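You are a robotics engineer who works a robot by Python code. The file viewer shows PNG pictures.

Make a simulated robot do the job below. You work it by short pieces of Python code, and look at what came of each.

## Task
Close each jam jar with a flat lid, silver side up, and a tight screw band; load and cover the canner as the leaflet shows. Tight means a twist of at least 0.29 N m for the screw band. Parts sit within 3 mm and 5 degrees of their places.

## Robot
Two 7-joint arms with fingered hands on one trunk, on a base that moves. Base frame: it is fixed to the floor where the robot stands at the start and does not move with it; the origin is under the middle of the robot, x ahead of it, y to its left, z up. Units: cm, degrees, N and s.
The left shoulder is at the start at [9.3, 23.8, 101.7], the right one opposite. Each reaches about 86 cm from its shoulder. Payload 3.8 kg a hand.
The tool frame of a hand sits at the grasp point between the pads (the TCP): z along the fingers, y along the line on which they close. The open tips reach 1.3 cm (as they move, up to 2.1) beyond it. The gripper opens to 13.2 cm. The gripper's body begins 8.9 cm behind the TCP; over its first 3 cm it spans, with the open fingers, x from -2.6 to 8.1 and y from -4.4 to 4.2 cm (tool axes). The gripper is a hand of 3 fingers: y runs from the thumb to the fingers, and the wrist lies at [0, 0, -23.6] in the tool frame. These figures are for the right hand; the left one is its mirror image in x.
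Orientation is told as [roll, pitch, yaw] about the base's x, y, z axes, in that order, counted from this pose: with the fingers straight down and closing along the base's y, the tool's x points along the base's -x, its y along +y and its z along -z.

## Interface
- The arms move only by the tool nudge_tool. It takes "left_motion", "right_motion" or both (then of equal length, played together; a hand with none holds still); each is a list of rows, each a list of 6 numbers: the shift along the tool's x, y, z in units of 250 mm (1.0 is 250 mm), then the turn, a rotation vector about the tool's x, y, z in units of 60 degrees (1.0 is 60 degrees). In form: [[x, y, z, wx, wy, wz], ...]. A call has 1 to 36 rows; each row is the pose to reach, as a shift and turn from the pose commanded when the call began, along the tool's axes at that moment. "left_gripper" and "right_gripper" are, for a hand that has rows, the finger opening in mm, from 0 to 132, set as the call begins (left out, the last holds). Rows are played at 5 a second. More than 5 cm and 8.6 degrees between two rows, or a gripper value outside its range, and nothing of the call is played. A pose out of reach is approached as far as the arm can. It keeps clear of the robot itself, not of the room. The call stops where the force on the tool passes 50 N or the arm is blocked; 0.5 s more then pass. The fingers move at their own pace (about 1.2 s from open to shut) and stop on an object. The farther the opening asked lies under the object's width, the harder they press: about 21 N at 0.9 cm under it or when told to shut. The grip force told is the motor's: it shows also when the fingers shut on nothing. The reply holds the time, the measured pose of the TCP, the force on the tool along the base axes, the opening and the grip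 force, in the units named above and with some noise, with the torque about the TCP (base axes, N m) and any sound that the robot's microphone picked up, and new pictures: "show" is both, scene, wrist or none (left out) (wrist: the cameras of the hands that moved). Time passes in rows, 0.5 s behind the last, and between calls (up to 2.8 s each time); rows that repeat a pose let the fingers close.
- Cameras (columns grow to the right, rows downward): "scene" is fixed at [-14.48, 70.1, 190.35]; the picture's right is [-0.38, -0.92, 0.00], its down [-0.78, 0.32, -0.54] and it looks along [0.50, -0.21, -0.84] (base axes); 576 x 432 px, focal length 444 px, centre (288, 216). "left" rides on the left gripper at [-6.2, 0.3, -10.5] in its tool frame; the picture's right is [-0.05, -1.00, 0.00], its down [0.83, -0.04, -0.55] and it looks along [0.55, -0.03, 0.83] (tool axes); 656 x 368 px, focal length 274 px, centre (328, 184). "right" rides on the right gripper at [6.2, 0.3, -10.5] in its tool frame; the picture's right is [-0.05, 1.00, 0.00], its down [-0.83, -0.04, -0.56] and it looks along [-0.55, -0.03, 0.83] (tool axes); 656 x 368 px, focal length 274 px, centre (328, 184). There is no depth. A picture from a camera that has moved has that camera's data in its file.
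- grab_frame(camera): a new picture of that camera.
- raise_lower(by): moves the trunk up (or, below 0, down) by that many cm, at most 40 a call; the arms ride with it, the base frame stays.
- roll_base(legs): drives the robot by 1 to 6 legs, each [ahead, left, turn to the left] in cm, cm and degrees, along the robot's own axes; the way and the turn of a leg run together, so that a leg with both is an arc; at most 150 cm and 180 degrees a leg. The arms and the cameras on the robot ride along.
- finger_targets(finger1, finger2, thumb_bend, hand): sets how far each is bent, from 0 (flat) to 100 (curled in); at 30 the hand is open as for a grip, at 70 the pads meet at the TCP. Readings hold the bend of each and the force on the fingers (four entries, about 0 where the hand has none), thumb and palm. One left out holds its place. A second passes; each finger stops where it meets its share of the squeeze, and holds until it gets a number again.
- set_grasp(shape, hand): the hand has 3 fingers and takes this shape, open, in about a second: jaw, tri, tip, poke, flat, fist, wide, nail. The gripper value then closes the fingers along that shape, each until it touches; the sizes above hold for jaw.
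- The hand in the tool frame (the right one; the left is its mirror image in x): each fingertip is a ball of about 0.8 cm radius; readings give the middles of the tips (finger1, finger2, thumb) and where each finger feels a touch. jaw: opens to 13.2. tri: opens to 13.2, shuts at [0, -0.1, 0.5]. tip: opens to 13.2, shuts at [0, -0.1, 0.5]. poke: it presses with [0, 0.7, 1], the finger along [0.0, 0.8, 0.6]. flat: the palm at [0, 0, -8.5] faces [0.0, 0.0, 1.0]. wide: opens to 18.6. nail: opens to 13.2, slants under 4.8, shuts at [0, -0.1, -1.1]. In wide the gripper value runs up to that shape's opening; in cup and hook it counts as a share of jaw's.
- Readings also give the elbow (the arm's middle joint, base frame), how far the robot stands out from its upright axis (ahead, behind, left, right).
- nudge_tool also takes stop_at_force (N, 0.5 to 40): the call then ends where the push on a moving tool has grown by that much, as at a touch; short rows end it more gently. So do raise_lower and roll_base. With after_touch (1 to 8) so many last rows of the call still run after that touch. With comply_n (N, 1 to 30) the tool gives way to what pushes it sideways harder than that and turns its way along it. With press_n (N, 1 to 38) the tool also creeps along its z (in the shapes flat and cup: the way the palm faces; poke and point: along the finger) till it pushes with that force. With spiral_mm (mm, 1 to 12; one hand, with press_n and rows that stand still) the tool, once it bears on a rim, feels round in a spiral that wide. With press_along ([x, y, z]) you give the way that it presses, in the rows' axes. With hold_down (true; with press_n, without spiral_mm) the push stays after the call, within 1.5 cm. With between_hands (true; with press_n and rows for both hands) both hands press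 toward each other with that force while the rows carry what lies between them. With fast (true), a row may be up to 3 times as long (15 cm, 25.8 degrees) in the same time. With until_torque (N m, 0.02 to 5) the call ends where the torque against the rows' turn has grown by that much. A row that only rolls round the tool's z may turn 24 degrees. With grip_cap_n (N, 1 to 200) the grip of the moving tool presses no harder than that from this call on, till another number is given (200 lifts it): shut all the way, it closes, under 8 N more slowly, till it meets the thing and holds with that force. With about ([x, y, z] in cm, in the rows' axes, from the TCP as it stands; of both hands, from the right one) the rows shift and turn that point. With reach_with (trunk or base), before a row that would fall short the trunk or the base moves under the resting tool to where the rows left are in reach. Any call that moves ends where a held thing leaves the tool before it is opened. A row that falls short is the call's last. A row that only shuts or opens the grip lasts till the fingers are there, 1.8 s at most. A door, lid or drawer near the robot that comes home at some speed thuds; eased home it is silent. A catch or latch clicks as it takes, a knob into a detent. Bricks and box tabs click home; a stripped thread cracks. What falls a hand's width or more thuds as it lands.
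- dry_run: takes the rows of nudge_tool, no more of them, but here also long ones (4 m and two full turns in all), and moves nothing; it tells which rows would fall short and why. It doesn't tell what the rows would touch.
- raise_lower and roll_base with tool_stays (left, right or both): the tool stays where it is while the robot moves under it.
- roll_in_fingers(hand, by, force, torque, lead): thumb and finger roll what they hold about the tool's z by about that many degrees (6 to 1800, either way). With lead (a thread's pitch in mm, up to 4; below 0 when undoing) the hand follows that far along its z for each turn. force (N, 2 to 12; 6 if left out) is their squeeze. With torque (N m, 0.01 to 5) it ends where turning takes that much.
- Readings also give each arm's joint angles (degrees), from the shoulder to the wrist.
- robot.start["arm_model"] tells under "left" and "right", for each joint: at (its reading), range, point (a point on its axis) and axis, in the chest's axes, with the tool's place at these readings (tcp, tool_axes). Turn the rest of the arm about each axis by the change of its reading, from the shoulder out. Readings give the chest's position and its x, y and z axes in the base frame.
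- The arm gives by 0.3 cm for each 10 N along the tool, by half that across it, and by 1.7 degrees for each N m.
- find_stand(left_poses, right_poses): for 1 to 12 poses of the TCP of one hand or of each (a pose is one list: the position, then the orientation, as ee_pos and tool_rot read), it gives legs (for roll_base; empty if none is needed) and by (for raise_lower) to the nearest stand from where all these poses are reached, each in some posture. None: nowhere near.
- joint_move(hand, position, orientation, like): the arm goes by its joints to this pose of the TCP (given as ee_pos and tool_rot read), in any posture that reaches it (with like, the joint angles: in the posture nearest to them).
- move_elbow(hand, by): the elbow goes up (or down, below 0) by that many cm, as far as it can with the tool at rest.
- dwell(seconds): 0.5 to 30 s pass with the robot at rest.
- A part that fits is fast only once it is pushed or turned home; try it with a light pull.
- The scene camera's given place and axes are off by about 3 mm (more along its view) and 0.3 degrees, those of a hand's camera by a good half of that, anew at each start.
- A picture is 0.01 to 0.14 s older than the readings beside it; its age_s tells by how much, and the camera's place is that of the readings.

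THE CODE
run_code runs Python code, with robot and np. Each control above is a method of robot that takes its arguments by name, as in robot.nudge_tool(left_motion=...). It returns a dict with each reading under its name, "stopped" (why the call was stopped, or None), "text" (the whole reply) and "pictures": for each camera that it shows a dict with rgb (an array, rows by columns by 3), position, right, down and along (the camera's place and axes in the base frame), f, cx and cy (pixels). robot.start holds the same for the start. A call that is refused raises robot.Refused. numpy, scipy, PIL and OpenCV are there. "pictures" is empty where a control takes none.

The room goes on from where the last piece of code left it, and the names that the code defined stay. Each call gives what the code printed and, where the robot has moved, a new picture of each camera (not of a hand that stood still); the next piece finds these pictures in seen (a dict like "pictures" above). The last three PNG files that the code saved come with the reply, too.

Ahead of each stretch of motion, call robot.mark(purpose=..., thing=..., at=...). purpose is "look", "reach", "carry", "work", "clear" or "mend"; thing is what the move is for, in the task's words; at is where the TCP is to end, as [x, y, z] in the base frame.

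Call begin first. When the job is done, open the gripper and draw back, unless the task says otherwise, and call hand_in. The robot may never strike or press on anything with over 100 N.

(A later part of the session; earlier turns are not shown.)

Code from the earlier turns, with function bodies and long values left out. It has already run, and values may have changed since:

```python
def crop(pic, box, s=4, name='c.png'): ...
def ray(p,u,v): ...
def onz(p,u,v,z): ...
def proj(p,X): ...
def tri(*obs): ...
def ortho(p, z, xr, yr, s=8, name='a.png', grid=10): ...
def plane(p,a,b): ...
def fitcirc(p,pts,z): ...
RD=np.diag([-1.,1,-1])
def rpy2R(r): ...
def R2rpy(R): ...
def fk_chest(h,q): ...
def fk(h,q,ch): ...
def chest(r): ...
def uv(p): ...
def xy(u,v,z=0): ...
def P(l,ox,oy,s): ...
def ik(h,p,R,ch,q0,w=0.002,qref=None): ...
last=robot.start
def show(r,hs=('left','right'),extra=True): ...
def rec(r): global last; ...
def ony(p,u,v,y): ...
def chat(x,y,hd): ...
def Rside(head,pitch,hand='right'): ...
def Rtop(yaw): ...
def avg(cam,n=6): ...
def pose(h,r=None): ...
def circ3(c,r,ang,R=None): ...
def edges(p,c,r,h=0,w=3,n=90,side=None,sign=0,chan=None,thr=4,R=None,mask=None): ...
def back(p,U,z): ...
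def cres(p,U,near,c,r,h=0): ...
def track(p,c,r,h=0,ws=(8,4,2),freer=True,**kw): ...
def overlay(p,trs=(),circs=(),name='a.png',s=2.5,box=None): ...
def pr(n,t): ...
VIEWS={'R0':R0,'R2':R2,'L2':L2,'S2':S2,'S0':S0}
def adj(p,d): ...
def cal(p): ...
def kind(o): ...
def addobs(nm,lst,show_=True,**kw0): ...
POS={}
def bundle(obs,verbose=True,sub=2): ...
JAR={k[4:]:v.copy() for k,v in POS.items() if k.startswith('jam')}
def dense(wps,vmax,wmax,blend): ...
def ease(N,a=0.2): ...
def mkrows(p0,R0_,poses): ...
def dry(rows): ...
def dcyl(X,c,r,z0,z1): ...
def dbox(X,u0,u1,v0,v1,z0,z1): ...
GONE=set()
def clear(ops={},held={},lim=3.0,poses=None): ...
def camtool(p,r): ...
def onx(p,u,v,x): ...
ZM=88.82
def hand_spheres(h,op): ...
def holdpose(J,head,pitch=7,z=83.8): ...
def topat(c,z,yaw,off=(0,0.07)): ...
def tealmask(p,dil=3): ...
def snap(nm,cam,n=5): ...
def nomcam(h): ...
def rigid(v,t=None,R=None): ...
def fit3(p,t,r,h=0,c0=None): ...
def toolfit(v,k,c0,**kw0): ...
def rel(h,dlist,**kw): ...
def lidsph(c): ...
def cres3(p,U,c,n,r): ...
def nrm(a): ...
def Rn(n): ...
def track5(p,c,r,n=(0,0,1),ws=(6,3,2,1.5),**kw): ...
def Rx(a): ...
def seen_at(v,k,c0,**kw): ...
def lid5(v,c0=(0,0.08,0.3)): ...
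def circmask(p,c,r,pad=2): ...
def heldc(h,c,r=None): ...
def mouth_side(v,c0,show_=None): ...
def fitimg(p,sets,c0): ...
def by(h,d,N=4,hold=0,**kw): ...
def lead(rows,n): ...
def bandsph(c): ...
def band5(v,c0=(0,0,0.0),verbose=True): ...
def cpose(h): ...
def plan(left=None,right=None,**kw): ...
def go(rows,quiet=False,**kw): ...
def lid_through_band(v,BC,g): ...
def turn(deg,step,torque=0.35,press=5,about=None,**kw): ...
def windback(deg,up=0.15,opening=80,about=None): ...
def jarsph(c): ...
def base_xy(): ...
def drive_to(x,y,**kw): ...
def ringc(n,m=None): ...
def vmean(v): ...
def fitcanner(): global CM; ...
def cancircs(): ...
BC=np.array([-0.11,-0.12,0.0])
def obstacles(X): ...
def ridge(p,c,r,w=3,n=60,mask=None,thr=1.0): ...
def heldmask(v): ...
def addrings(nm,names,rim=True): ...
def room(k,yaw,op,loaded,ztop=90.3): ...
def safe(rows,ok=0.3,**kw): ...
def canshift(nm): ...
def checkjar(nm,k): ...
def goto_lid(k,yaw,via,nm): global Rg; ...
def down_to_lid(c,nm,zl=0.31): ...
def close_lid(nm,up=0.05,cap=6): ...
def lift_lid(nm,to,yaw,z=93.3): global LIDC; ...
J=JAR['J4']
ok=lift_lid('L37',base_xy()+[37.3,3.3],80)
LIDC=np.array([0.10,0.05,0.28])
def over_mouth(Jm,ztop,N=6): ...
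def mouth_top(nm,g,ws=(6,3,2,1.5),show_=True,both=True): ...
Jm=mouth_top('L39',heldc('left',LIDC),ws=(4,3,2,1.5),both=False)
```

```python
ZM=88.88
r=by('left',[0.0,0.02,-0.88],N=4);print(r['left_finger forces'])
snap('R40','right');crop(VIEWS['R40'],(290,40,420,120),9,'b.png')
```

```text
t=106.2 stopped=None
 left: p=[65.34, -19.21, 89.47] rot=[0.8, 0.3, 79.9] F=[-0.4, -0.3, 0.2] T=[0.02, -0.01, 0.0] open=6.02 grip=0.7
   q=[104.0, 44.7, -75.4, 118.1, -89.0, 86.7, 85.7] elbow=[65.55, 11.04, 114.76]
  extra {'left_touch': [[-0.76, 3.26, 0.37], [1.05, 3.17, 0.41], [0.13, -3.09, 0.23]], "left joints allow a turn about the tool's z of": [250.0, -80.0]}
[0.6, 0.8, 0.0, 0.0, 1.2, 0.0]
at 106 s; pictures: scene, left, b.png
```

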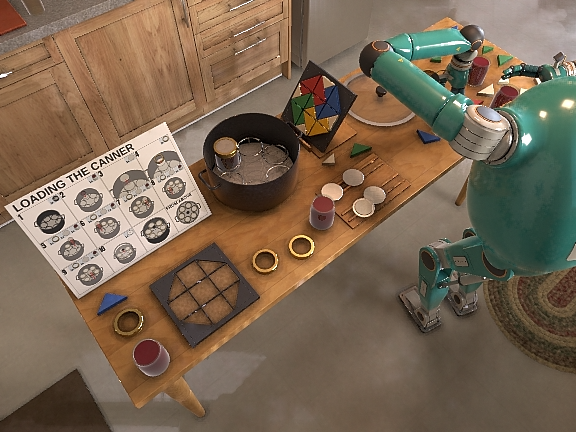

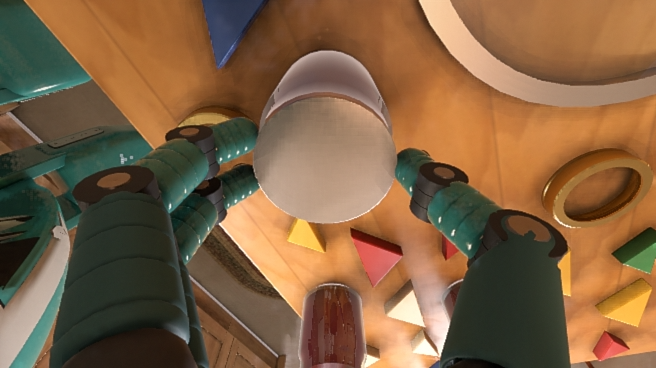

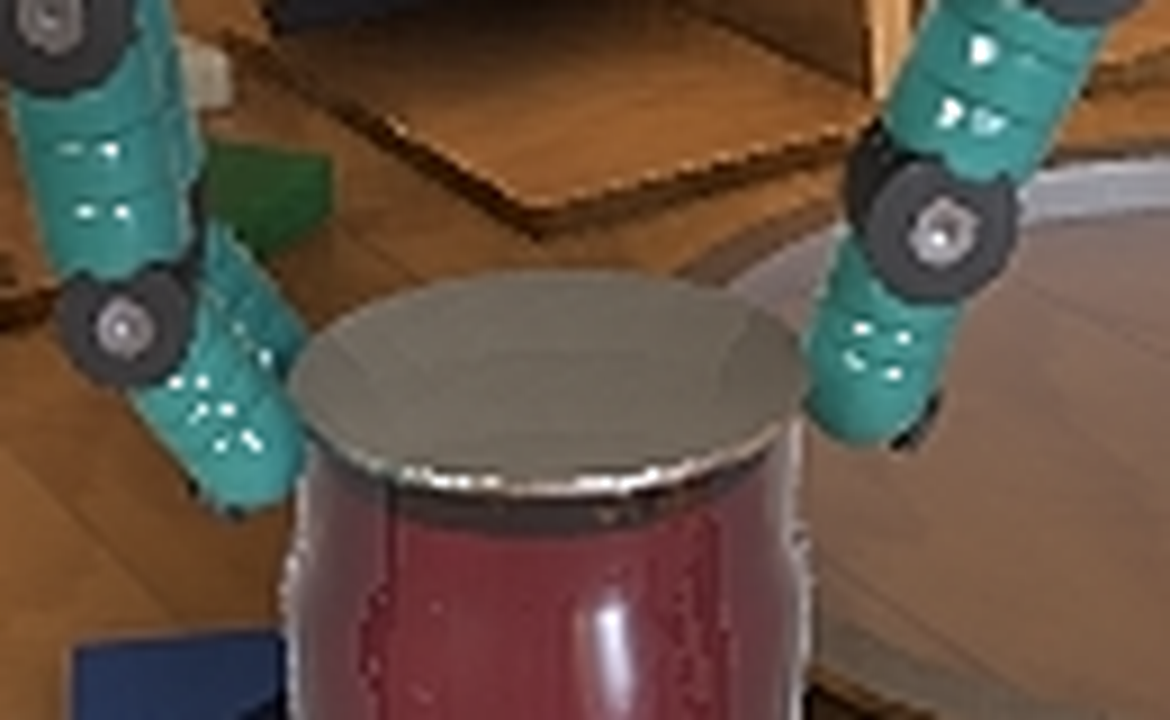

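```python
def rim_offset(nm):
    v=VIEWS[nm];p=rigid(v);lc=heldc('left',LIDC,v['rd']);m=circmask(p,lc,3.255,1)
    t=track(p,np.r_[lc[:2],ZM],3.21,ws=(3,2,1.5),freer=False,side='near',chan=(-.5,0,1),sign=1,mask=m,n=150,thr=3);pr(' outer',t)
    overlay(p,[t],box=(240,30,420,150),s=7)
    if t is not None: print(' mouth-lid',t['c']-lc);return t['c']-lc
snap('L40','left');d=rim_offset('L40')
```

```text
outer (array([ 65.28, -19.15,  88.88]), 3.21, 42, 0.13)
 mouth-lid [ 0.01  0.15 -0.31]
at 106 s; pictures: a.png
```

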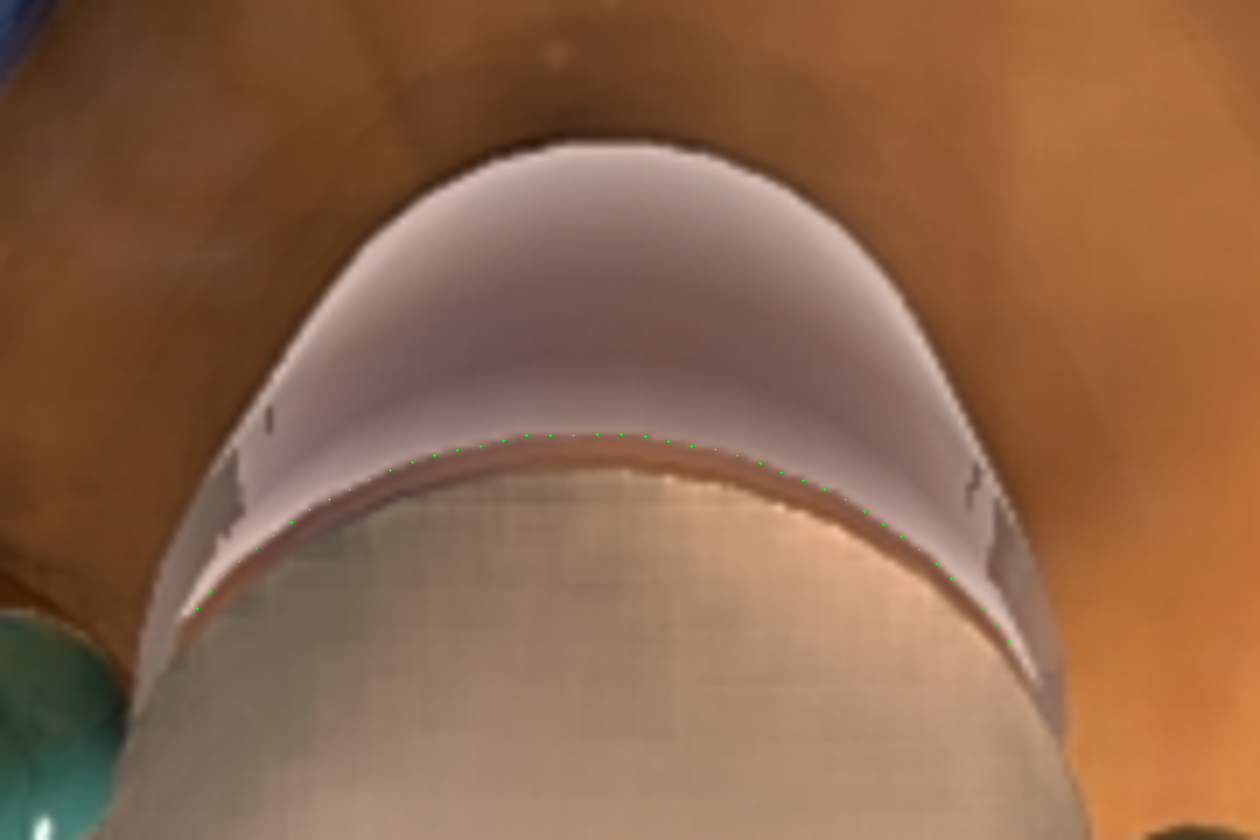

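```python
r=by('left',[0.0,0.15,-0.12],N=1,quiet=True)
JAR['J4']=J=np.array([65.3,-19.12,ZM])
pR=rigid(VIEWS['R40']);pL=rigid(VIEWS['L38'])
t=track(pR,np.r_[JAR['J5'][:2],ZM],2.92,ws=(8,4,2),freer=False,side='near',chan=(0,1,0),sign=1,mask=np.zeros((368,656),bool));pr('J5',t)
overlay(pR,[t],[(np.r_[JAR['J5'][:2],ZM],3.21),(POS['hole_B5'],2.785),(J,3.21)],name='b.png')
B=POS['hole_B5'];YB=57;HD=55
p0,Rc=cpose('left');ph,Rh=holdpose(J,HD,z=84.1)
robot.mark(purpose='reach',thing='screw band',at=[float(B[0]),float(B[1]),81.5])
rows=plan(left=[(p0+[0,0,3.4],Rc),topat(B,92.6,YB),topat(B,86.0,YB)],right=[(ph-19*Rh[:,2]+[0,0,5.5],Rh)],blend=0.7,vmax=2.6)
ok=safe(rows,ops={'left':8.4})
```

```text
J5 (array([ 62.71, -42.87,  88.88]), 2.92, 19, 0.47)
 clear left {'J4': (0.7, 1)}
 clear right {'J5': (1.3, 8)}
 hands apart 9.1 9
right hand would fall short: row 6, 7, 8, 9 (row 6: joint 4 at its end (1 is at the shoulder); short by 0.8 cm and 2.0 degrees; the last pose is in reach with the trunk moved by 5.0 cm; with reach_with the robot looks for a place from which the rows are in reach)
left fingertips at the last pose, as now bent (base frame): [[54.2, -18.6, 85.5], [52.8, -20.6, 85.5], [60.0, -23.8, 85.5]]
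right fingertips at the last pose, as now bent (base frame): [[59.4, -37.7, 93.1], [59.2, -37.9, 90.8], [49.4, -31.2, 92.0]]
at 107 s; pictures: scene, b.png
```

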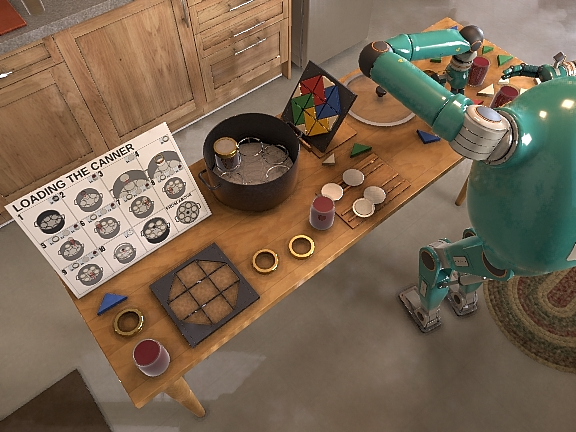

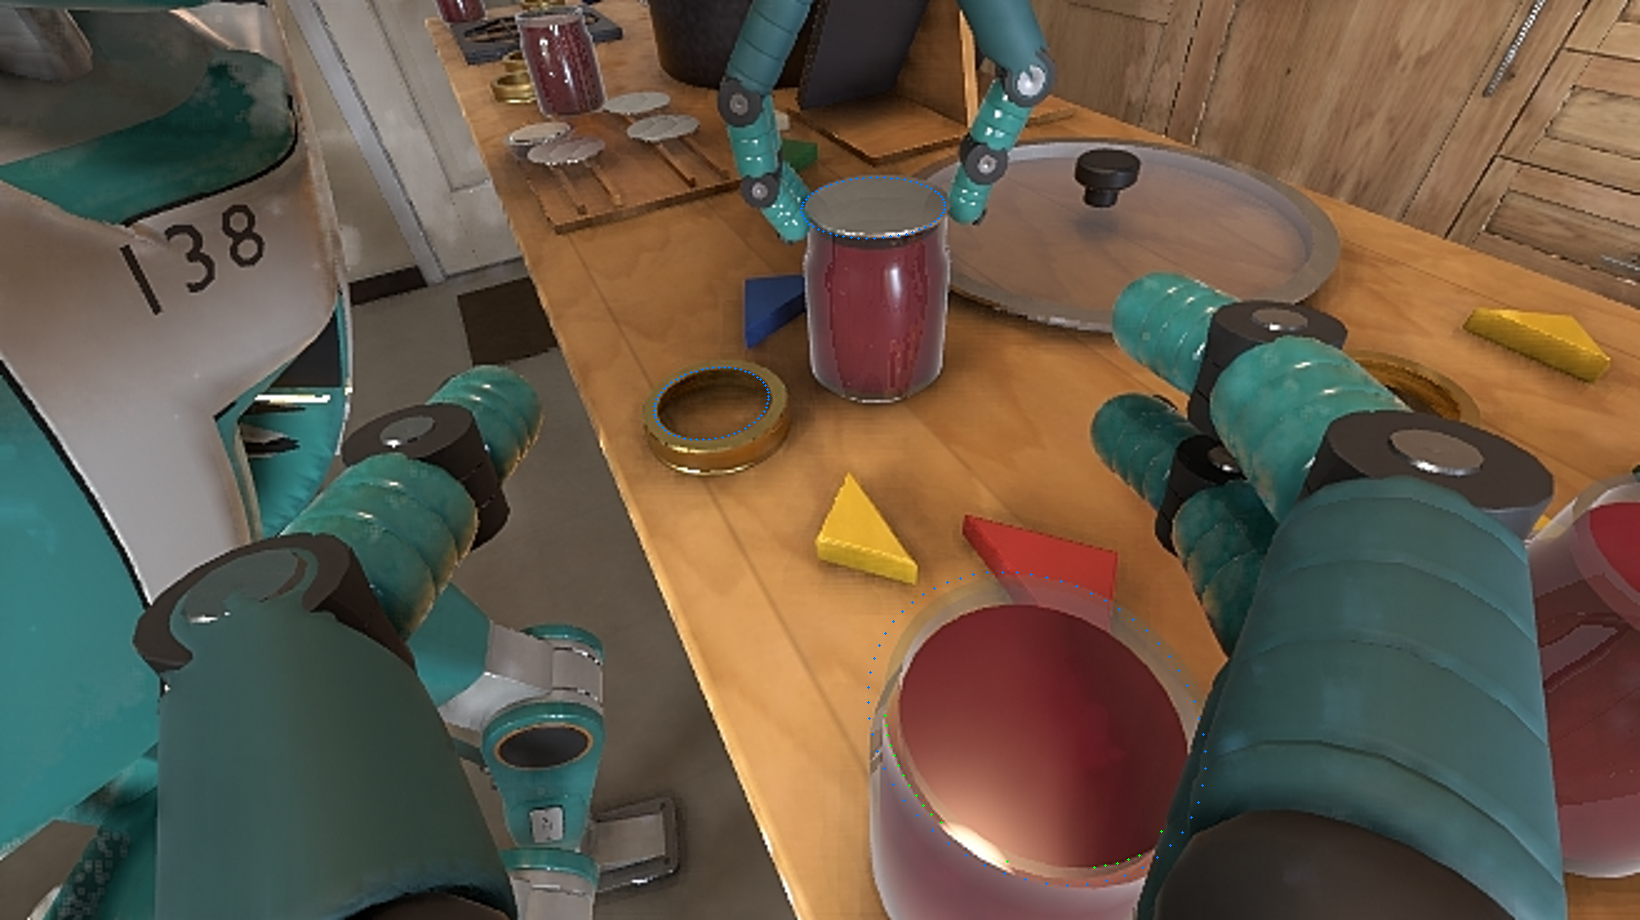

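```python
JAR['J5']=np.array([62.7,-42.87,ZM])
def goto_band(k,yaw,nm,via=None,right=None):
    B=POS['hole_'+k];p0,Rc=cpose('left')
    robot.mark(purpose='reach',thing='screw band',at=[float(B[0]),float(B[1]),81.5])
    rows=plan(left=[(p0+[0,0,3.4],Rc)]+(via if via is not None else [topat(B,92.6,yaw)])+[topat(B,85.6,yaw)],right=right,blend=0.7,vmax=2.8)
    if not safe(rows,ops={'left':8.4}): return None,None
    r=go(lead(rows,2),left_gripper=84);snap(nm,'left');return seen_at(VIEWS[nm],'hole',B)
c,t=goto_band('B5',57,'L41')
snap('R41','right');crop(VIEWS['R41'],(290,40,420,120),9,'b.png')
```

```text
clear left {'J4': (0.7, 1)}
 hands apart 12.6 9
t=110.3 stopped=None
 left: p=[56.79, -21.8, 85.51] rot=[0.4, 0.0, 57.0] F=[-0.1, 0.1, -0.3] T=[0.01, 0.0, 0.0] open=8.27 grip=0.0
   q=[102.4, 35.5, -80.3, 128.6, -96.7, 85.2, 82.3] elbow=[66.96, 6.31, 112.03]
  extra {"left joints allow a turn about the tool's z of": [250.0, -90.0]}
 seen hole [ 56.69 -21.9   81.32] map [ 56.6  -21.73  81.37] rms 0.17 90
at 110 s; pictures: scene, left, b.png
```

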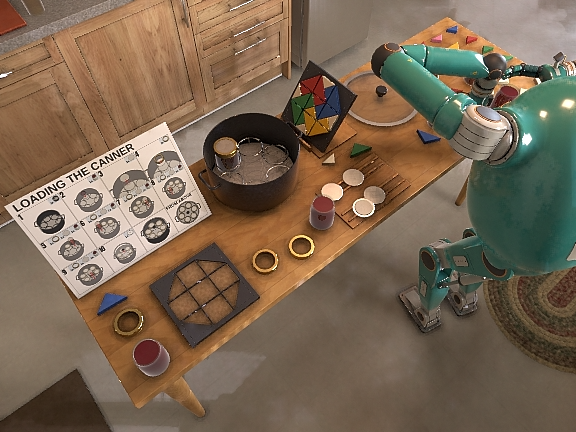

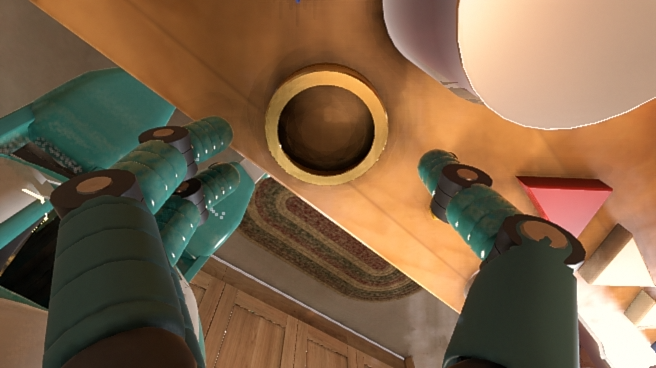

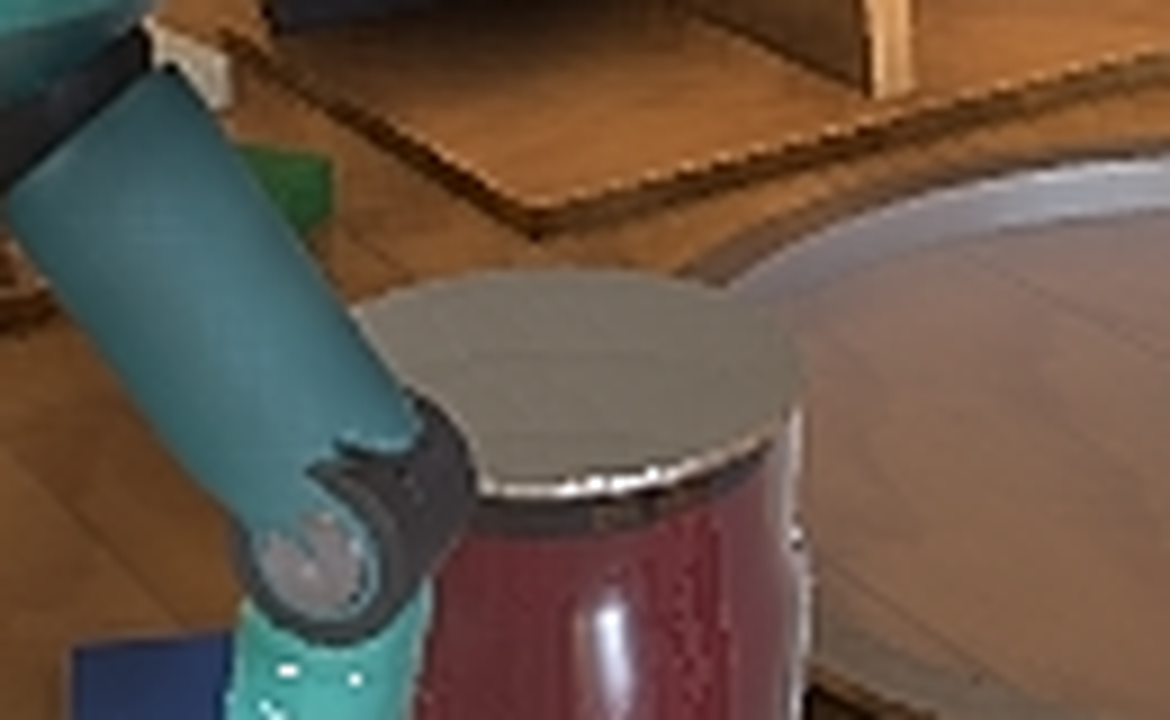

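```python
def grip_band(c,nm,k):
    global BC
    p0,Rc=cpose('left');Rm=pose('left')[1];y=R2rpy(Rc)[2]
    pg=c-Rm@np.array([-0.03,-0.05,0.05])
    rows=plan(left=[(pg,Rtop(y))],N=6);clear(lim=1.5)
    r=go(rows);print(r['left_finger forces'])
    if r['stopped'] is None:
        r=rel('left',[[0,0,0]]*2,left_gripper=50,grip_cap_n=200);print(r['left_fingertips'],r['left_finger forces'])
    snap(nm,'left');c3,n,t=band5(VIEWS[nm],[-.07,-.07,0]);GONE.add(k)
    BC=RD@t['c'];return t
t=grip_band(c,'L42','B5')
```

```text
clear left {'table': (0.0, 6), 'B5': (0.6, 6)}
 hands apart 12.2 4
t=111.9 stopped=None
 left: p=[56.67, -21.79, 81.4] rot=[0.0, -0.2, 57.1] F=[0.1, 0.8, 2.3] T=[0.07, 0.08, 0.02] open=8.27 grip=0.0
   q=[98.2, 33.8, -84.7, 127.2, -103.9, 83.3, 82.4] elbow=[66.66, 6.12, 109.1]
  extra {'left_touch': [[-1.16, 5.28, 1.4], [1.2, 5.2, 1.38], None], "left joints allow a turn about the tool's z of": [260.0, -90.0]}
[0.5, 1.5, 0.0, 0.0, 0.0, 0.1]
t=113.1 stopped=None
 left: p=[56.65, -21.79, 81.4] rot=[0.1, -0.2, 57.1] F=[-0.7, 0.1, 0.6] T=[0.04, 0.07, 0.03] open=6.33 grip=20.5
   q=[98.2, 33.8, -84.7, 127.2, -103.8, 83.3, 82.5] elbow=[66.66, 6.12, 109.1]
  extra {'left_mean force': [-0.3, 0.45, 1.53], 'left_touch': [[-1.04, 3.56, 0.53], [1.03, 3.42, 0.64], [-0.08, -3.6, 0.4]], 'right_mean force': [-0.03, -0.02, -0.52], "left joints allow a turn about the tool's z of": [260.0, -90.0]}
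[[-1.18, 4.02, 0.5], [1.26, 3.95, 0.5], [0.05, -4.1, 0.46]] [11.0, 9.7, 0.0, 0.0, 18.8, 0.1]
 band in tool [-0.04 -0.04 -0.06] tilt deg [-0.56  0.26] 90 0.12 | level fit [-0.05 -0.05 -0.09] 0.19
at 113 s; pictures: scene, left
```

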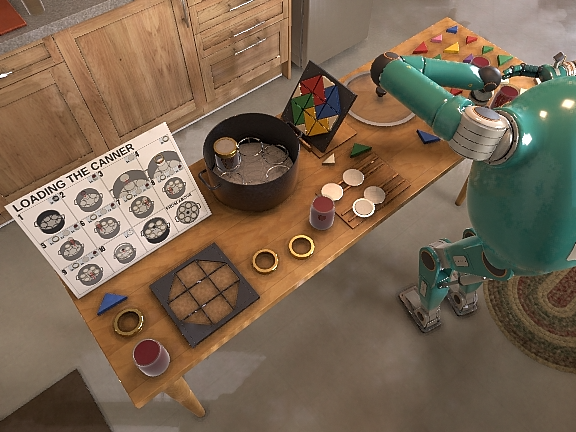

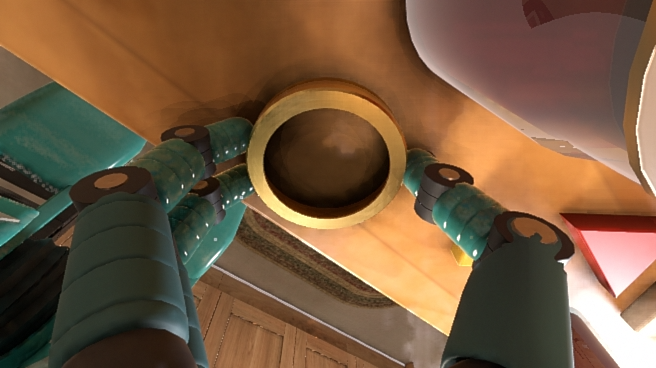

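```python
def holdpose(J,head,pitch=7,z=84.1):
    R=Rside(head,pitch);return np.r_[J[:2],z]-R@np.array([0,-0.2,0.5]),R
HD=59;ph,Rh=holdpose(J,HD)
p0,Rc=cpose('left');Y0=159
robot.mark(purpose='carry',thing='screw band',at=[float(J[0]),float(J[1]),89.9])
Rm=Rside(70,9)
rows=plan(left=[(p0+[0,0,7],Rtop(60)),(p0+[1,.5,11.6],Rtop(80)),topat(J,92.4,Y0,BC[:2])],
          right=[(np.array([58.6,-36.0,93.6]),Rside(74,10)),(np.array([59.6,-30.0,89.5]),Rside(63,9)),(ph-5.5*Rh[:,2]+[0,0,1.0],Rh),(ph,Rh)],blend=0.9,vmax=2.8)
ok=safe(rows,held={'left':bandsph(BC)})
```

```text
clear left {'table': (0.9, 1), 'J4': (1.3, 5)}
 clear right {'table': (2.1, 18), 'J4': (1.1, 18), 'J5': (-0.1, 8)}
 hands apart 2.6 18
at 113 s; pictures: scene
```

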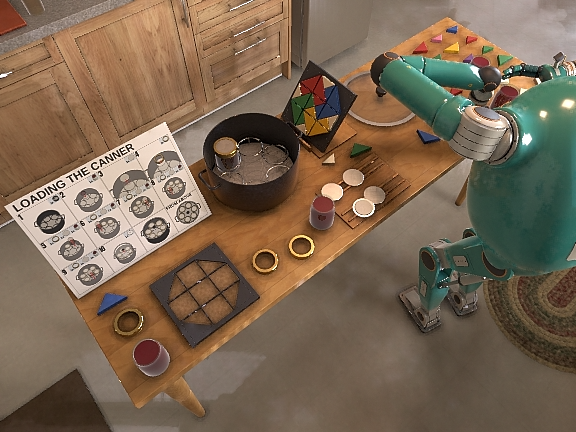

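```python
rows=plan(left=[(p0+[0,0,7],Rtop(60)),(p0+[1,.5,11.6],Rtop(80)),topat(J,92.4,Y0,BC[:2])],
          right=[(np.array([58.6,-36.5,94.6]),Rside(72,10)),(np.array([59.0,-31.0,93.0]),Rside(61,10)),(np.array([60.3,-27.0,88]),Rside(59,8)),(ph-5.2*Rh[:,2]+[0,0,0.6],Rh),(ph,Rh)],blend=0.8,vmax=2.8)
ok=safe(rows,held={'left':bandsph(BC)})
```

```text
clear left {'table': (0.9, 1), 'J4': (1.3, 5)}
 clear right {'table': (2.1, 18), 'J4': (1.1, 18), 'J5': (1.6, 8)}
 hands apart 2.0 9
right hand would fall short: row 5, 6, 7, 8, 9 (row 5: joint 4 at its end (1 is at the shoulder); short by 0.7 cm and 1.0 degrees; another posture of the arm reaches the last pose; with reach_with the robot looks for a place from which the rows are in reach)
left fingertips at the last pose, as now bent (base frame): [[62.7, -22.4, 91.9], [64.9, -23.2, 91.9], [66.7, -15.3, 92.0]]
right fingertips at the last pose, as now bent (base frame): [[70.5, -21.9, 85.4], [70.3, -22.1, 83.0], [60.1, -16.1, 84.2]]
at 113 s; pictures: scene
```

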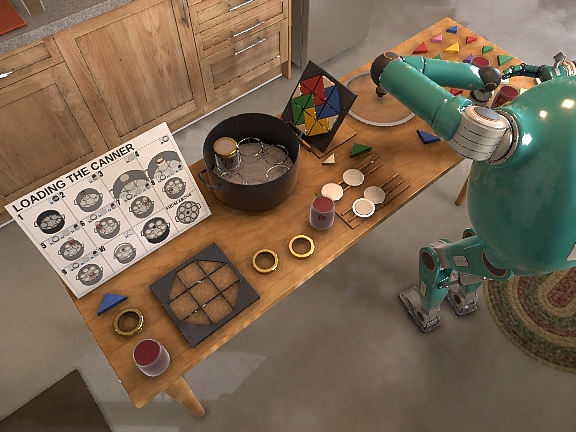

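```python
def metrics(ops={},held={},skip=()):
    out={};W={}
    for h,ps in plan.poses.items():
        S=hand_spheres(h,ops.get(h,last[h+'_opening']))
        if held.get(h) is not None:S=np.r_[S,held[h]]
        X=np.array([S[:,:3]@R.T+p for p,R in ps]);W[h]=(X,S[:,3])
        for k,d in obstacles(X.reshape(-1,3)).items(): out[h,k]=(d.reshape(len(ps),-1)-S[:,3]).min()
        cp,cR=chest(last);sh=cp+cR@np.array([2.5,23.5*(1 if h=='left' else -1),1.9])
        out[h,'wrist']=min(np.linalg.norm(p-23.6*R[:,2]-sh) for p,R in ps)
    if len(W)==2: out['apart']=(np.linalg.norm(W['left'][0][:,:,None]-W['right'][0][:,None],axis=3)-W['left'][1][:,None]-W['right'][1]).min()
    return out
rng=np.random.default_rng(0);best=(-9,None)
Lw=[(p0+[0,0,7],Rtop(60)),(p0+[1,.5,11.6],Rtop(80)),topat(J,92.4,Y0,BC[:2])]
x=np.array([59.3,-34,93.5,74,3, 60,-28,90.5,63,3.])
def Rw(x): return [(x[0:3],Rside(x[3],x[4])),(x[5:8],Rside(x[8],x[9])),(ph-5.2*Rh[:,2]+[0,0,0.6],Rh),(ph,Rh)]
for it in range(150):
    y=x+(rng.normal(size=10)*[.6,1,.6,2,2,.6,1,.8,2,2] if it else 0)
    plan(left=Lw,right=Rw(y),blend=.8,vmax=2.8);m=metrics(held={'left':bandsph(BC)})
    sc=min(m['right','J5']-1.6,m['apart']-2.2,(m['right','wrist']-27.0)*.5,m['right','J4']-0.8,0.4)
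    if sc>best[0]: best=(sc,m);x=y
print(x,best[0],{k:round(v,1) for k,v in best[1].items() if v<4 or 'wrist' in k})
rows=plan(left=Lw,right=Rw(x),blend=.8,vmax=2.8);ok=safe(rows,held={'left':bandsph(BC)});print(ok)
```

```text
[ 59.17 -28.99  93.37  74.29   4.08  56.4  -27.8   88.25  62.83   1.31] 0.32413403051474887 {('left', 'table'): np.float64(0.9), ('left', 'J4'): np.float64(1.3), ('left', 'wrist'): np.float64(32.9), ('right', 'table'): np.float64(2.1), ('right', 'J4'): np.float64(1.1), ('right', 'J5'): np.float64(2.1), ('right', 'wrist'): np.float64(27.6), 'apart': np.float64(2.6)}
 clear left {'table': (0.9, 1), 'J4': (1.3, 5)}
 clear right {'table': (2.1, 18), 'J4': (1.1, 18), 'J5': (2.1, 8)}
 hands apart 2.6 18
True
at 113 s; pictures: scene
```

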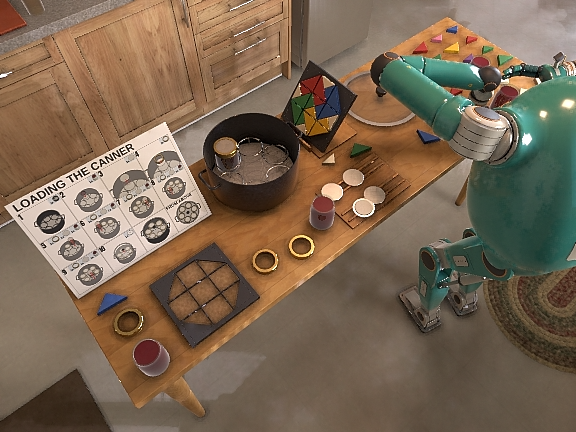

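```python
r=go(rows)
snap('R43','right');snap('L43','left')
def lid_side(v,c0,name=None):
    p=rigid(v);c=np.array(c0,float);nomask=np.zeros(p['rgb'].shape[:2],bool)
    for w in(8,4,2):
        U=edges(p,c,3.255,0,w,n=120,mask=nomask,thr=5)[0];c,e=fitimg(p,[(U,3.255,0)],c)
    h=v['cam'];t,R=pose(h,v['rd']);print(' lid (side view)',c,round(e,2),'in tool',R.T@(c-t))
    if name: overlay(p,[dict(U=U)],[(c,3.255)],box=(170,0,490,130),s=5,name=name)
    return c
c=lid_side(VIEWS['R43'],np.r_[J[:2],89.05],'a.png')
```

```text
t=117.1 stopped=None
 left: p=[65.24, -19.22, 92.31] rot=[0.1, 0.1, 159.1] F=[0.2, 0.5, 0.1] T=[0.0, 0.04, 0.04] open=6.27 grip=20.7
   q=[107.6, 46.0, -74.2, 119.1, -85.4, 87.5, 165.6] elbow=[65.71, 10.74, 116.98]
 right: p=[65.09, -19.48, 84.29] rot=[0.2, 83.0, -120.4] F=[0.1, 0.1, 0.0] T=[0.02, 0.0, 0.0] open=10.16 grip=0.1
   q=[40.9, 53.5, -67.5, 128.1, 130.8, 21.2, -1.5] elbow=[46.73, -68.15, 92.47]
  extra {'left_touch': [[-1.06, 3.43, 0.53], [1.01, 3.38, 0.52], [-0.09, -3.53, 0.49]], "left joints allow a turn about the tool's z of": [330.0, -10.0], "right joints allow a turn about the tool's z of": [210.0, -220.0]}
 lid (side view) [ 65.53 -18.95  89.06] 0.17 in tool [4.82 0.11 0.1 ]
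at 117 s; pictures: scene, right, left, a.png
```

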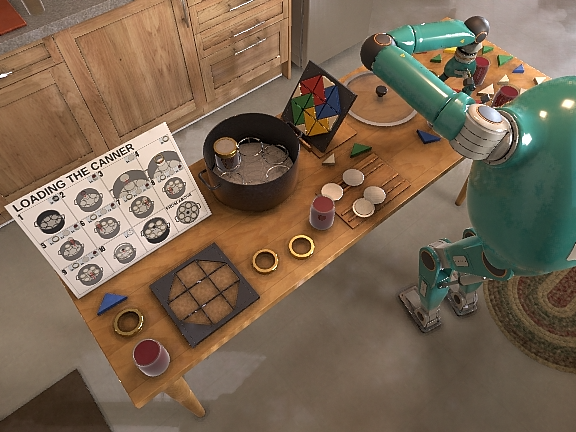

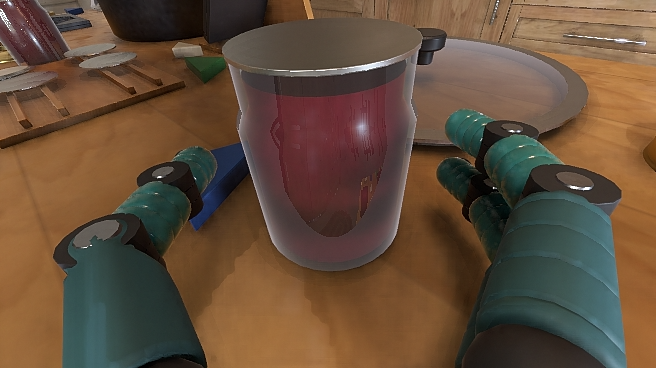

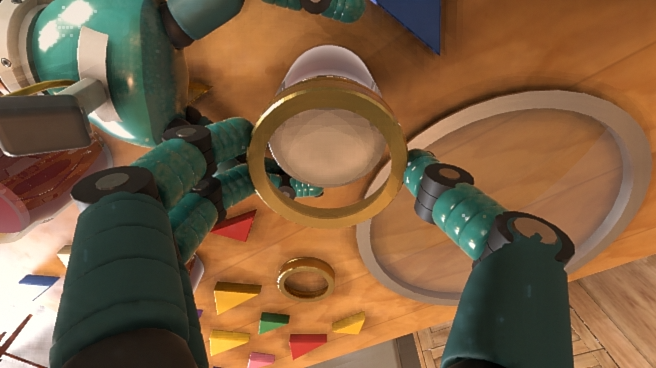

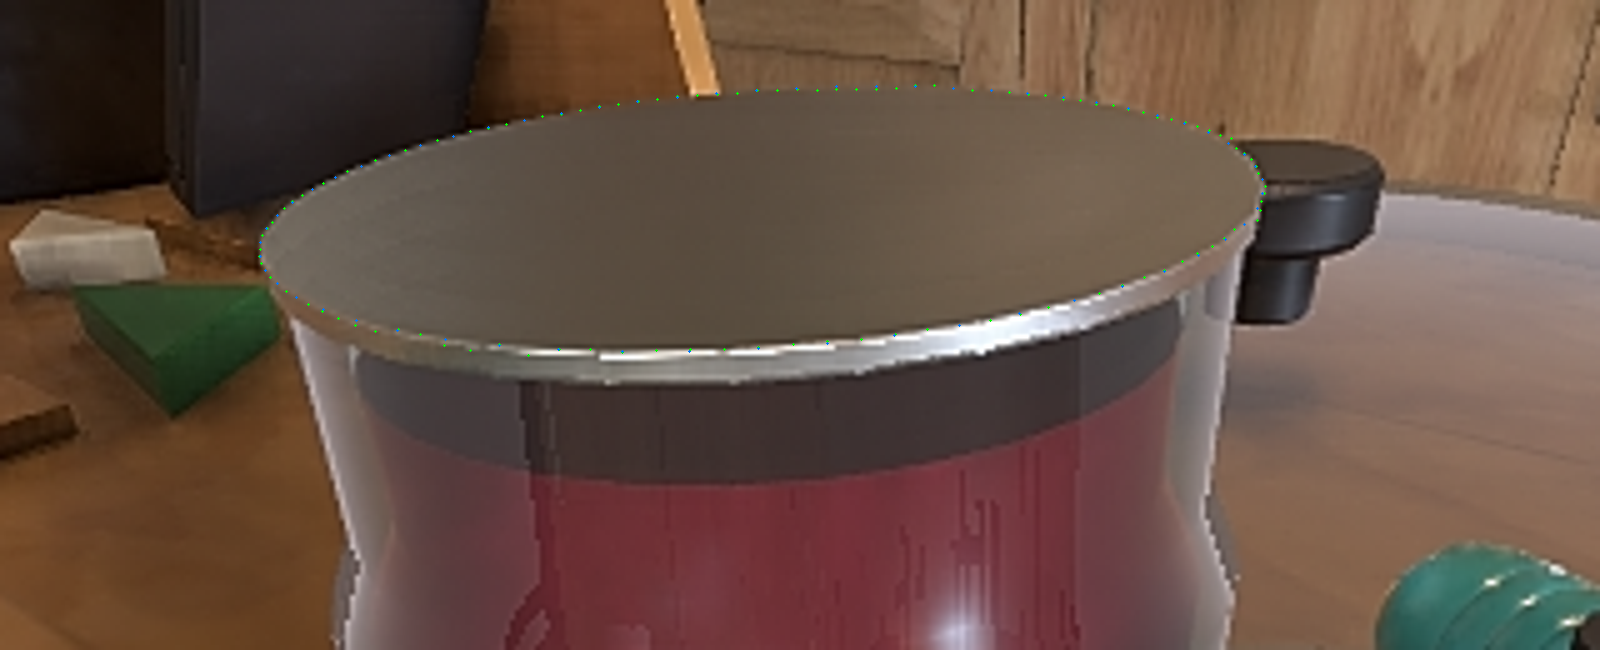

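```python
def hold_jar(dy,dz=0):
    r=rel('right',[[0,dy,dz]]*3,right_gripper=55);print(r['right_fingertips'],r['right_finger forces']);return r
r=hold_jar(0.33)
def lid_through_band(v,BC,g):
    p=rigid(v);m=~circmask(p,heldc('left',BC,v['rd']),2.62,0)
    tl=track(p,np.r_[g[:2],89.05],3.255,h=0.0,ws=(6,3,2),freer=False,mask=m,side='far');pr(' lid on jar',tl)
    f=fit3(p,tl,3.255)[0];b=heldc('left',BC,v['rd']);print(' free z',f,'lid-band',tl['c']-b,f-b);return tl
def look_band(nm,g):
    global BC
    snap(nm,'left');c3,n,t=band5(VIEWS[nm],BC);BC=RD@t['c']
    tl=lid_through_band(VIEWS[nm],BC,g);overlay(VIEWS[nm],[t,tl],box=(220,50,440,240),s=5);return tl['c']
JL=look_band('L44',J)
```

```text
t=118.1 stopped=None
 right: p=[65.44, -19.78, 84.28] rot=[0.5, 83.1, -120.1] F=[-0.4, -0.4, 0.3] T=[0.0, -0.01, 0.02] open=6.72 grip=11.6
   q=[41.0, 53.7, -67.0, 127.7, 130.8, 20.6, -1.0] elbow=[46.67, -68.52, 92.43]
  extra {'left_mean force': [-0.33, 0.03, -0.23], 'left_touch': [[-1.07, 3.34, 0.46], [1.03, 3.42, 0.52], [-0.16, -3.58, 0.45]], 'right_mean force': [-0.33, 0.07, -0.17], 'right_touch': [[1.1, 3.1, 0.5], [-1.23, 3.21, 0.54], [-0.03, -3.8, 0.53]], "right joints allow a turn about the tool's z of": [210.0, -220.0]}
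[[1.25, 3.76, 0.65], [-1.12, 3.79, 0.65], [-0.05, -4.51, 0.43]] [1.0, 1.1, 0.0, 0.0, 2.5, 0.0]
 band in tool [-0.07 -0.08 -0.1 ] tilt deg [-0.75  0.29] 74 0.21 | level fit [-0.09 -0.08 -0.15] 0.28
 lid on jar (array([ 65.21, -19.16,  89.05]), 3.255, 36, 0.22)
 free z [ 65.14 -19.13  89.15] lid-band [ 0.02 -0.02 -3.38] [-0.05  0.   -3.28]
at 118 s; pictures: scene, right, a.png
```

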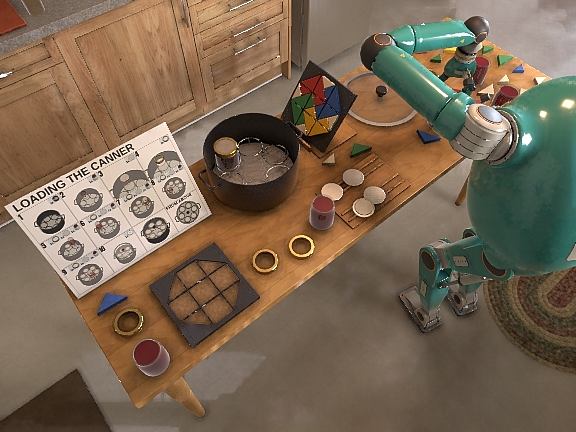

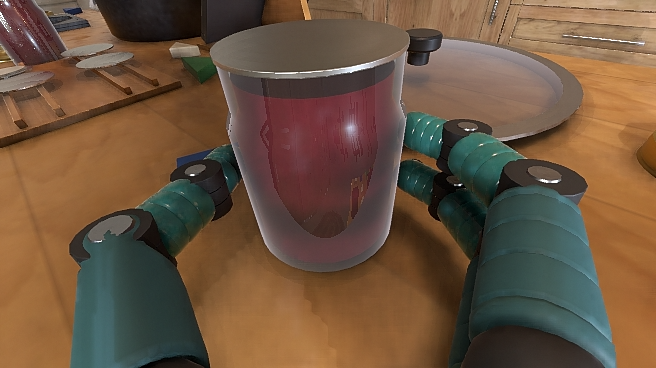

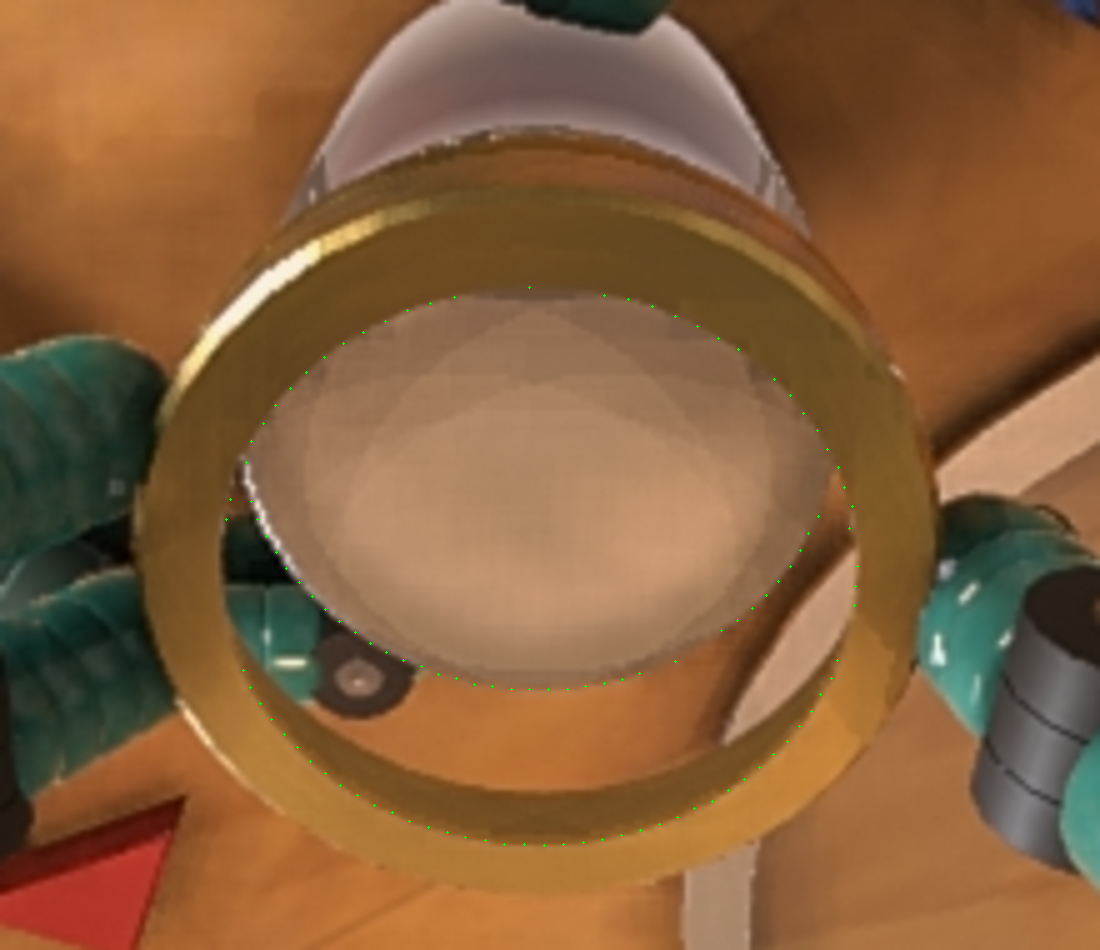

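```python
def band_near(JL,nm):
    p0,Rc=cpose('left');b=heldc('left',BC);d=np.r_[JL[:2],90.85]-b
    r=go(plan(left=[(p0+d,Rc)],N=4),quiet=True);print(r['left_ee_pos'],r['left_tool_rot'],r['left_wrist_force'],r['right_finger forces'])
    return look_band(nm,JL)
def band_on(JL):
    p0,Rc=cpose('left');d=(JL-heldc('left',BC))[:2]
    ps=[(p0+np.r_[d,-dz],Rc) for dz in np.arange(0.1,1.5,0.17)]
    r=go({'left_motion':mkrows(p0,Rc,ps)},stop_at_force=4);print('band top',heldc('left',BC));return r
JL=band_near(JL,'L45')
if np.linalg.norm((JL-heldc('left',BC))[:2])<0.25:
    r=band_on(JL);snap('R46','right');crop(VIEWS['R46'],(150,0,510,130),4.5,'b.png');snap('L46','left');c3,n,t=band5(VIEWS['L46'],BC)
```

```text
[65.31, -19.0, 90.73] [0.2, 0.1, 158.9] [0.0, -0.5, 0.0] [9.5, 9.7, 0.1, 0.1, 18.4, 0.0]
 band in tool [-0.01 -0.08  0.02] tilt deg [-1.8   0.48] 74 0.41 | level fit [-0.07 -0.08 -0.12] 0.61
 lid on jar (array([ 65.61, -18.98,  89.05]), 3.255, 25, 0.36)
 free z [ 65.55 -18.96  89.12] lid-band [ 0.28 -0.06 -1.66] [ 0.22 -0.04 -1.59]
at 119 s; pictures: scene, right, left, a.png
```

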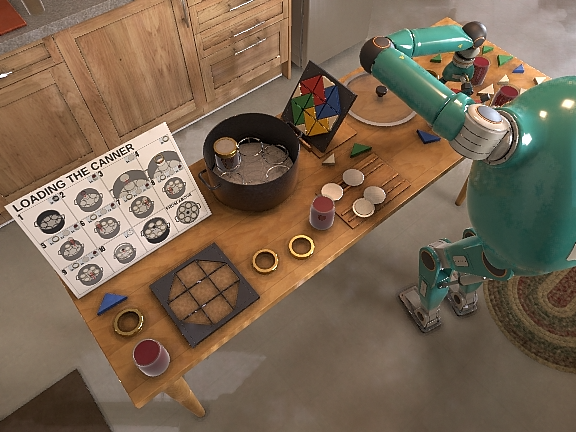

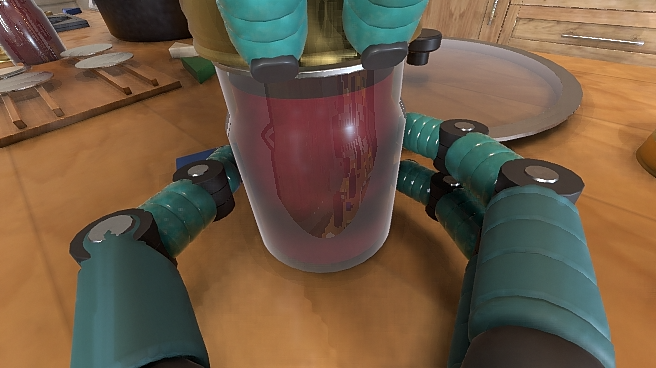

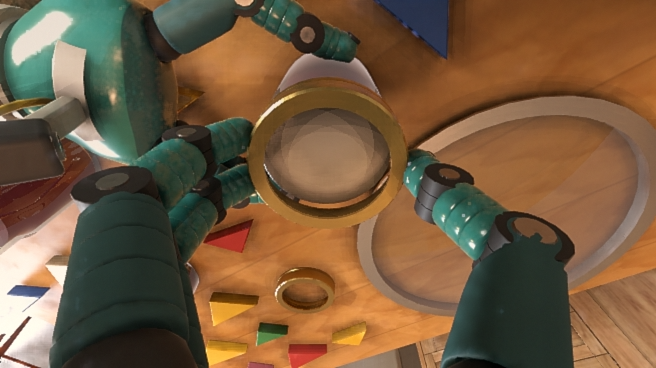

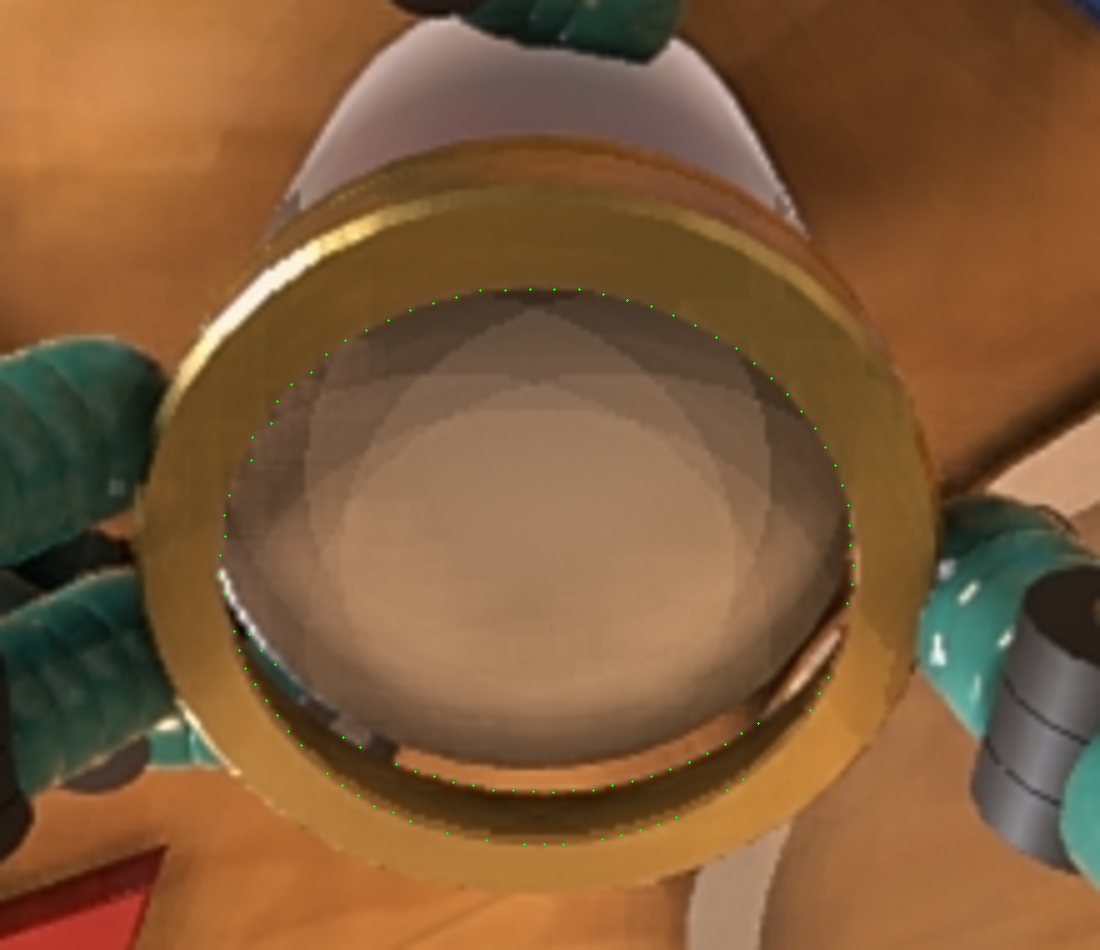

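```python
def lid_through_band(v,BC,g,ws=(4,3,2)):
    p=rigid(v);m=~(circmask(p,heldc('left',BC,v['rd']),2.62,0)&circmask(p,heldc('left',BC+[0,0,1.5],v['rd']),3.1,0))
    tl=track(p,np.r_[g[:2],89.08],3.255,h=0.0,ws=ws,freer=False,mask=m,side='far',n=150);pr(' lid on jar',tl)
    f=fit3(p,tl,3.255)[0];b=heldc('left',BC,v['rd']);print(' free z',f,'lid-band',tl['c']-b,f-b);return tl
BC=np.array([-0.07,-0.08,-0.1])
tl=lid_through_band(VIEWS['L45'],BC,heldc('left',BC));overlay(VIEWS['L45'],[tl],box=(220,50,440,240),s=5)
JL=tl['c']
def band_near(JL,nm):
    p0,Rc=cpose('left');b=heldc('left',BC);d=np.r_[JL[:2],90.9]-b
    r=go(plan(left=[(p0+d,Rc)],N=4),quiet=True);print(r['left_ee_pos'],r['left_tool_rot'],r['left_wrist_force'],r['right_finger forces'])
    snap(nm,'left');tl=lid_through_band(VIEWS[nm],BC,heldc('left',BC));overlay(VIEWS[nm],[tl],box=(220,50,440,240),s=5);return tl['c']
if np.linalg.norm((JL-heldc('left',BC))[:2])<0.25:
    r=band_on(JL);snap('R46','right');crop(VIEWS['R46'],(150,0,510,130),4.5,'b.png');snap('L46','left');c3,n,t=band5(VIEWS['L46'],BC)
```

```text
lid on jar None
Traceback (most recent call last):
  File "code83", line 7, in <module>
    tl=lid_through_band(VIEWS['L45'],BC,heldc('left',BC));overlay(VIEWS['L45'],[tl],box=(220,50,440,240),s=5)
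  File "code83", line 5, in lid_through_band
    f=fit3(p,tl,3.255)[0];b=heldc('left',BC,v['rd']);print(' free z',f,'lid-band',tl['c']-b,f-b);return tl
      ~~~~^^^^^^^^^^^^
  File "code23", line 7, in fit3
    s=least_squares(lambda q:cres(p,t['U'],t['near'],q,r,h),t['c'] if c0 is None else c0,loss='cauchy',f_scale=0.5);return s.x,np.std(s.fun)
                                                            ~^^^^^
TypeError: 'NoneType' object is not subscriptable
at 119 s; pictures: none, as the robot has not moved
```

```python
v=VIEWS['L45'];p=rigid(v);b=heldc('left',BC,v['rd'])
overlay(p,[],[(np.r_[b[:2],89.08],3.255),(heldc('left',BC+[0,0,1.5],v['rd']),3.3)],box=(240,120,420,240),s=8)
pts=P([(235,600),(290,680),(350,725),(420,755),(500,767),(580,765),(660,750),(740,715),(800,660),(835,610)],220,50,5)
print(fitcirc(p,pts,89.08),b)
```

```text
(array([ 65.2 , -18.91,   3.33]), np.float64(0.03596778115149811)) [ 65.27 -18.9   90.83]
at 119 s; pictures: a.png
```

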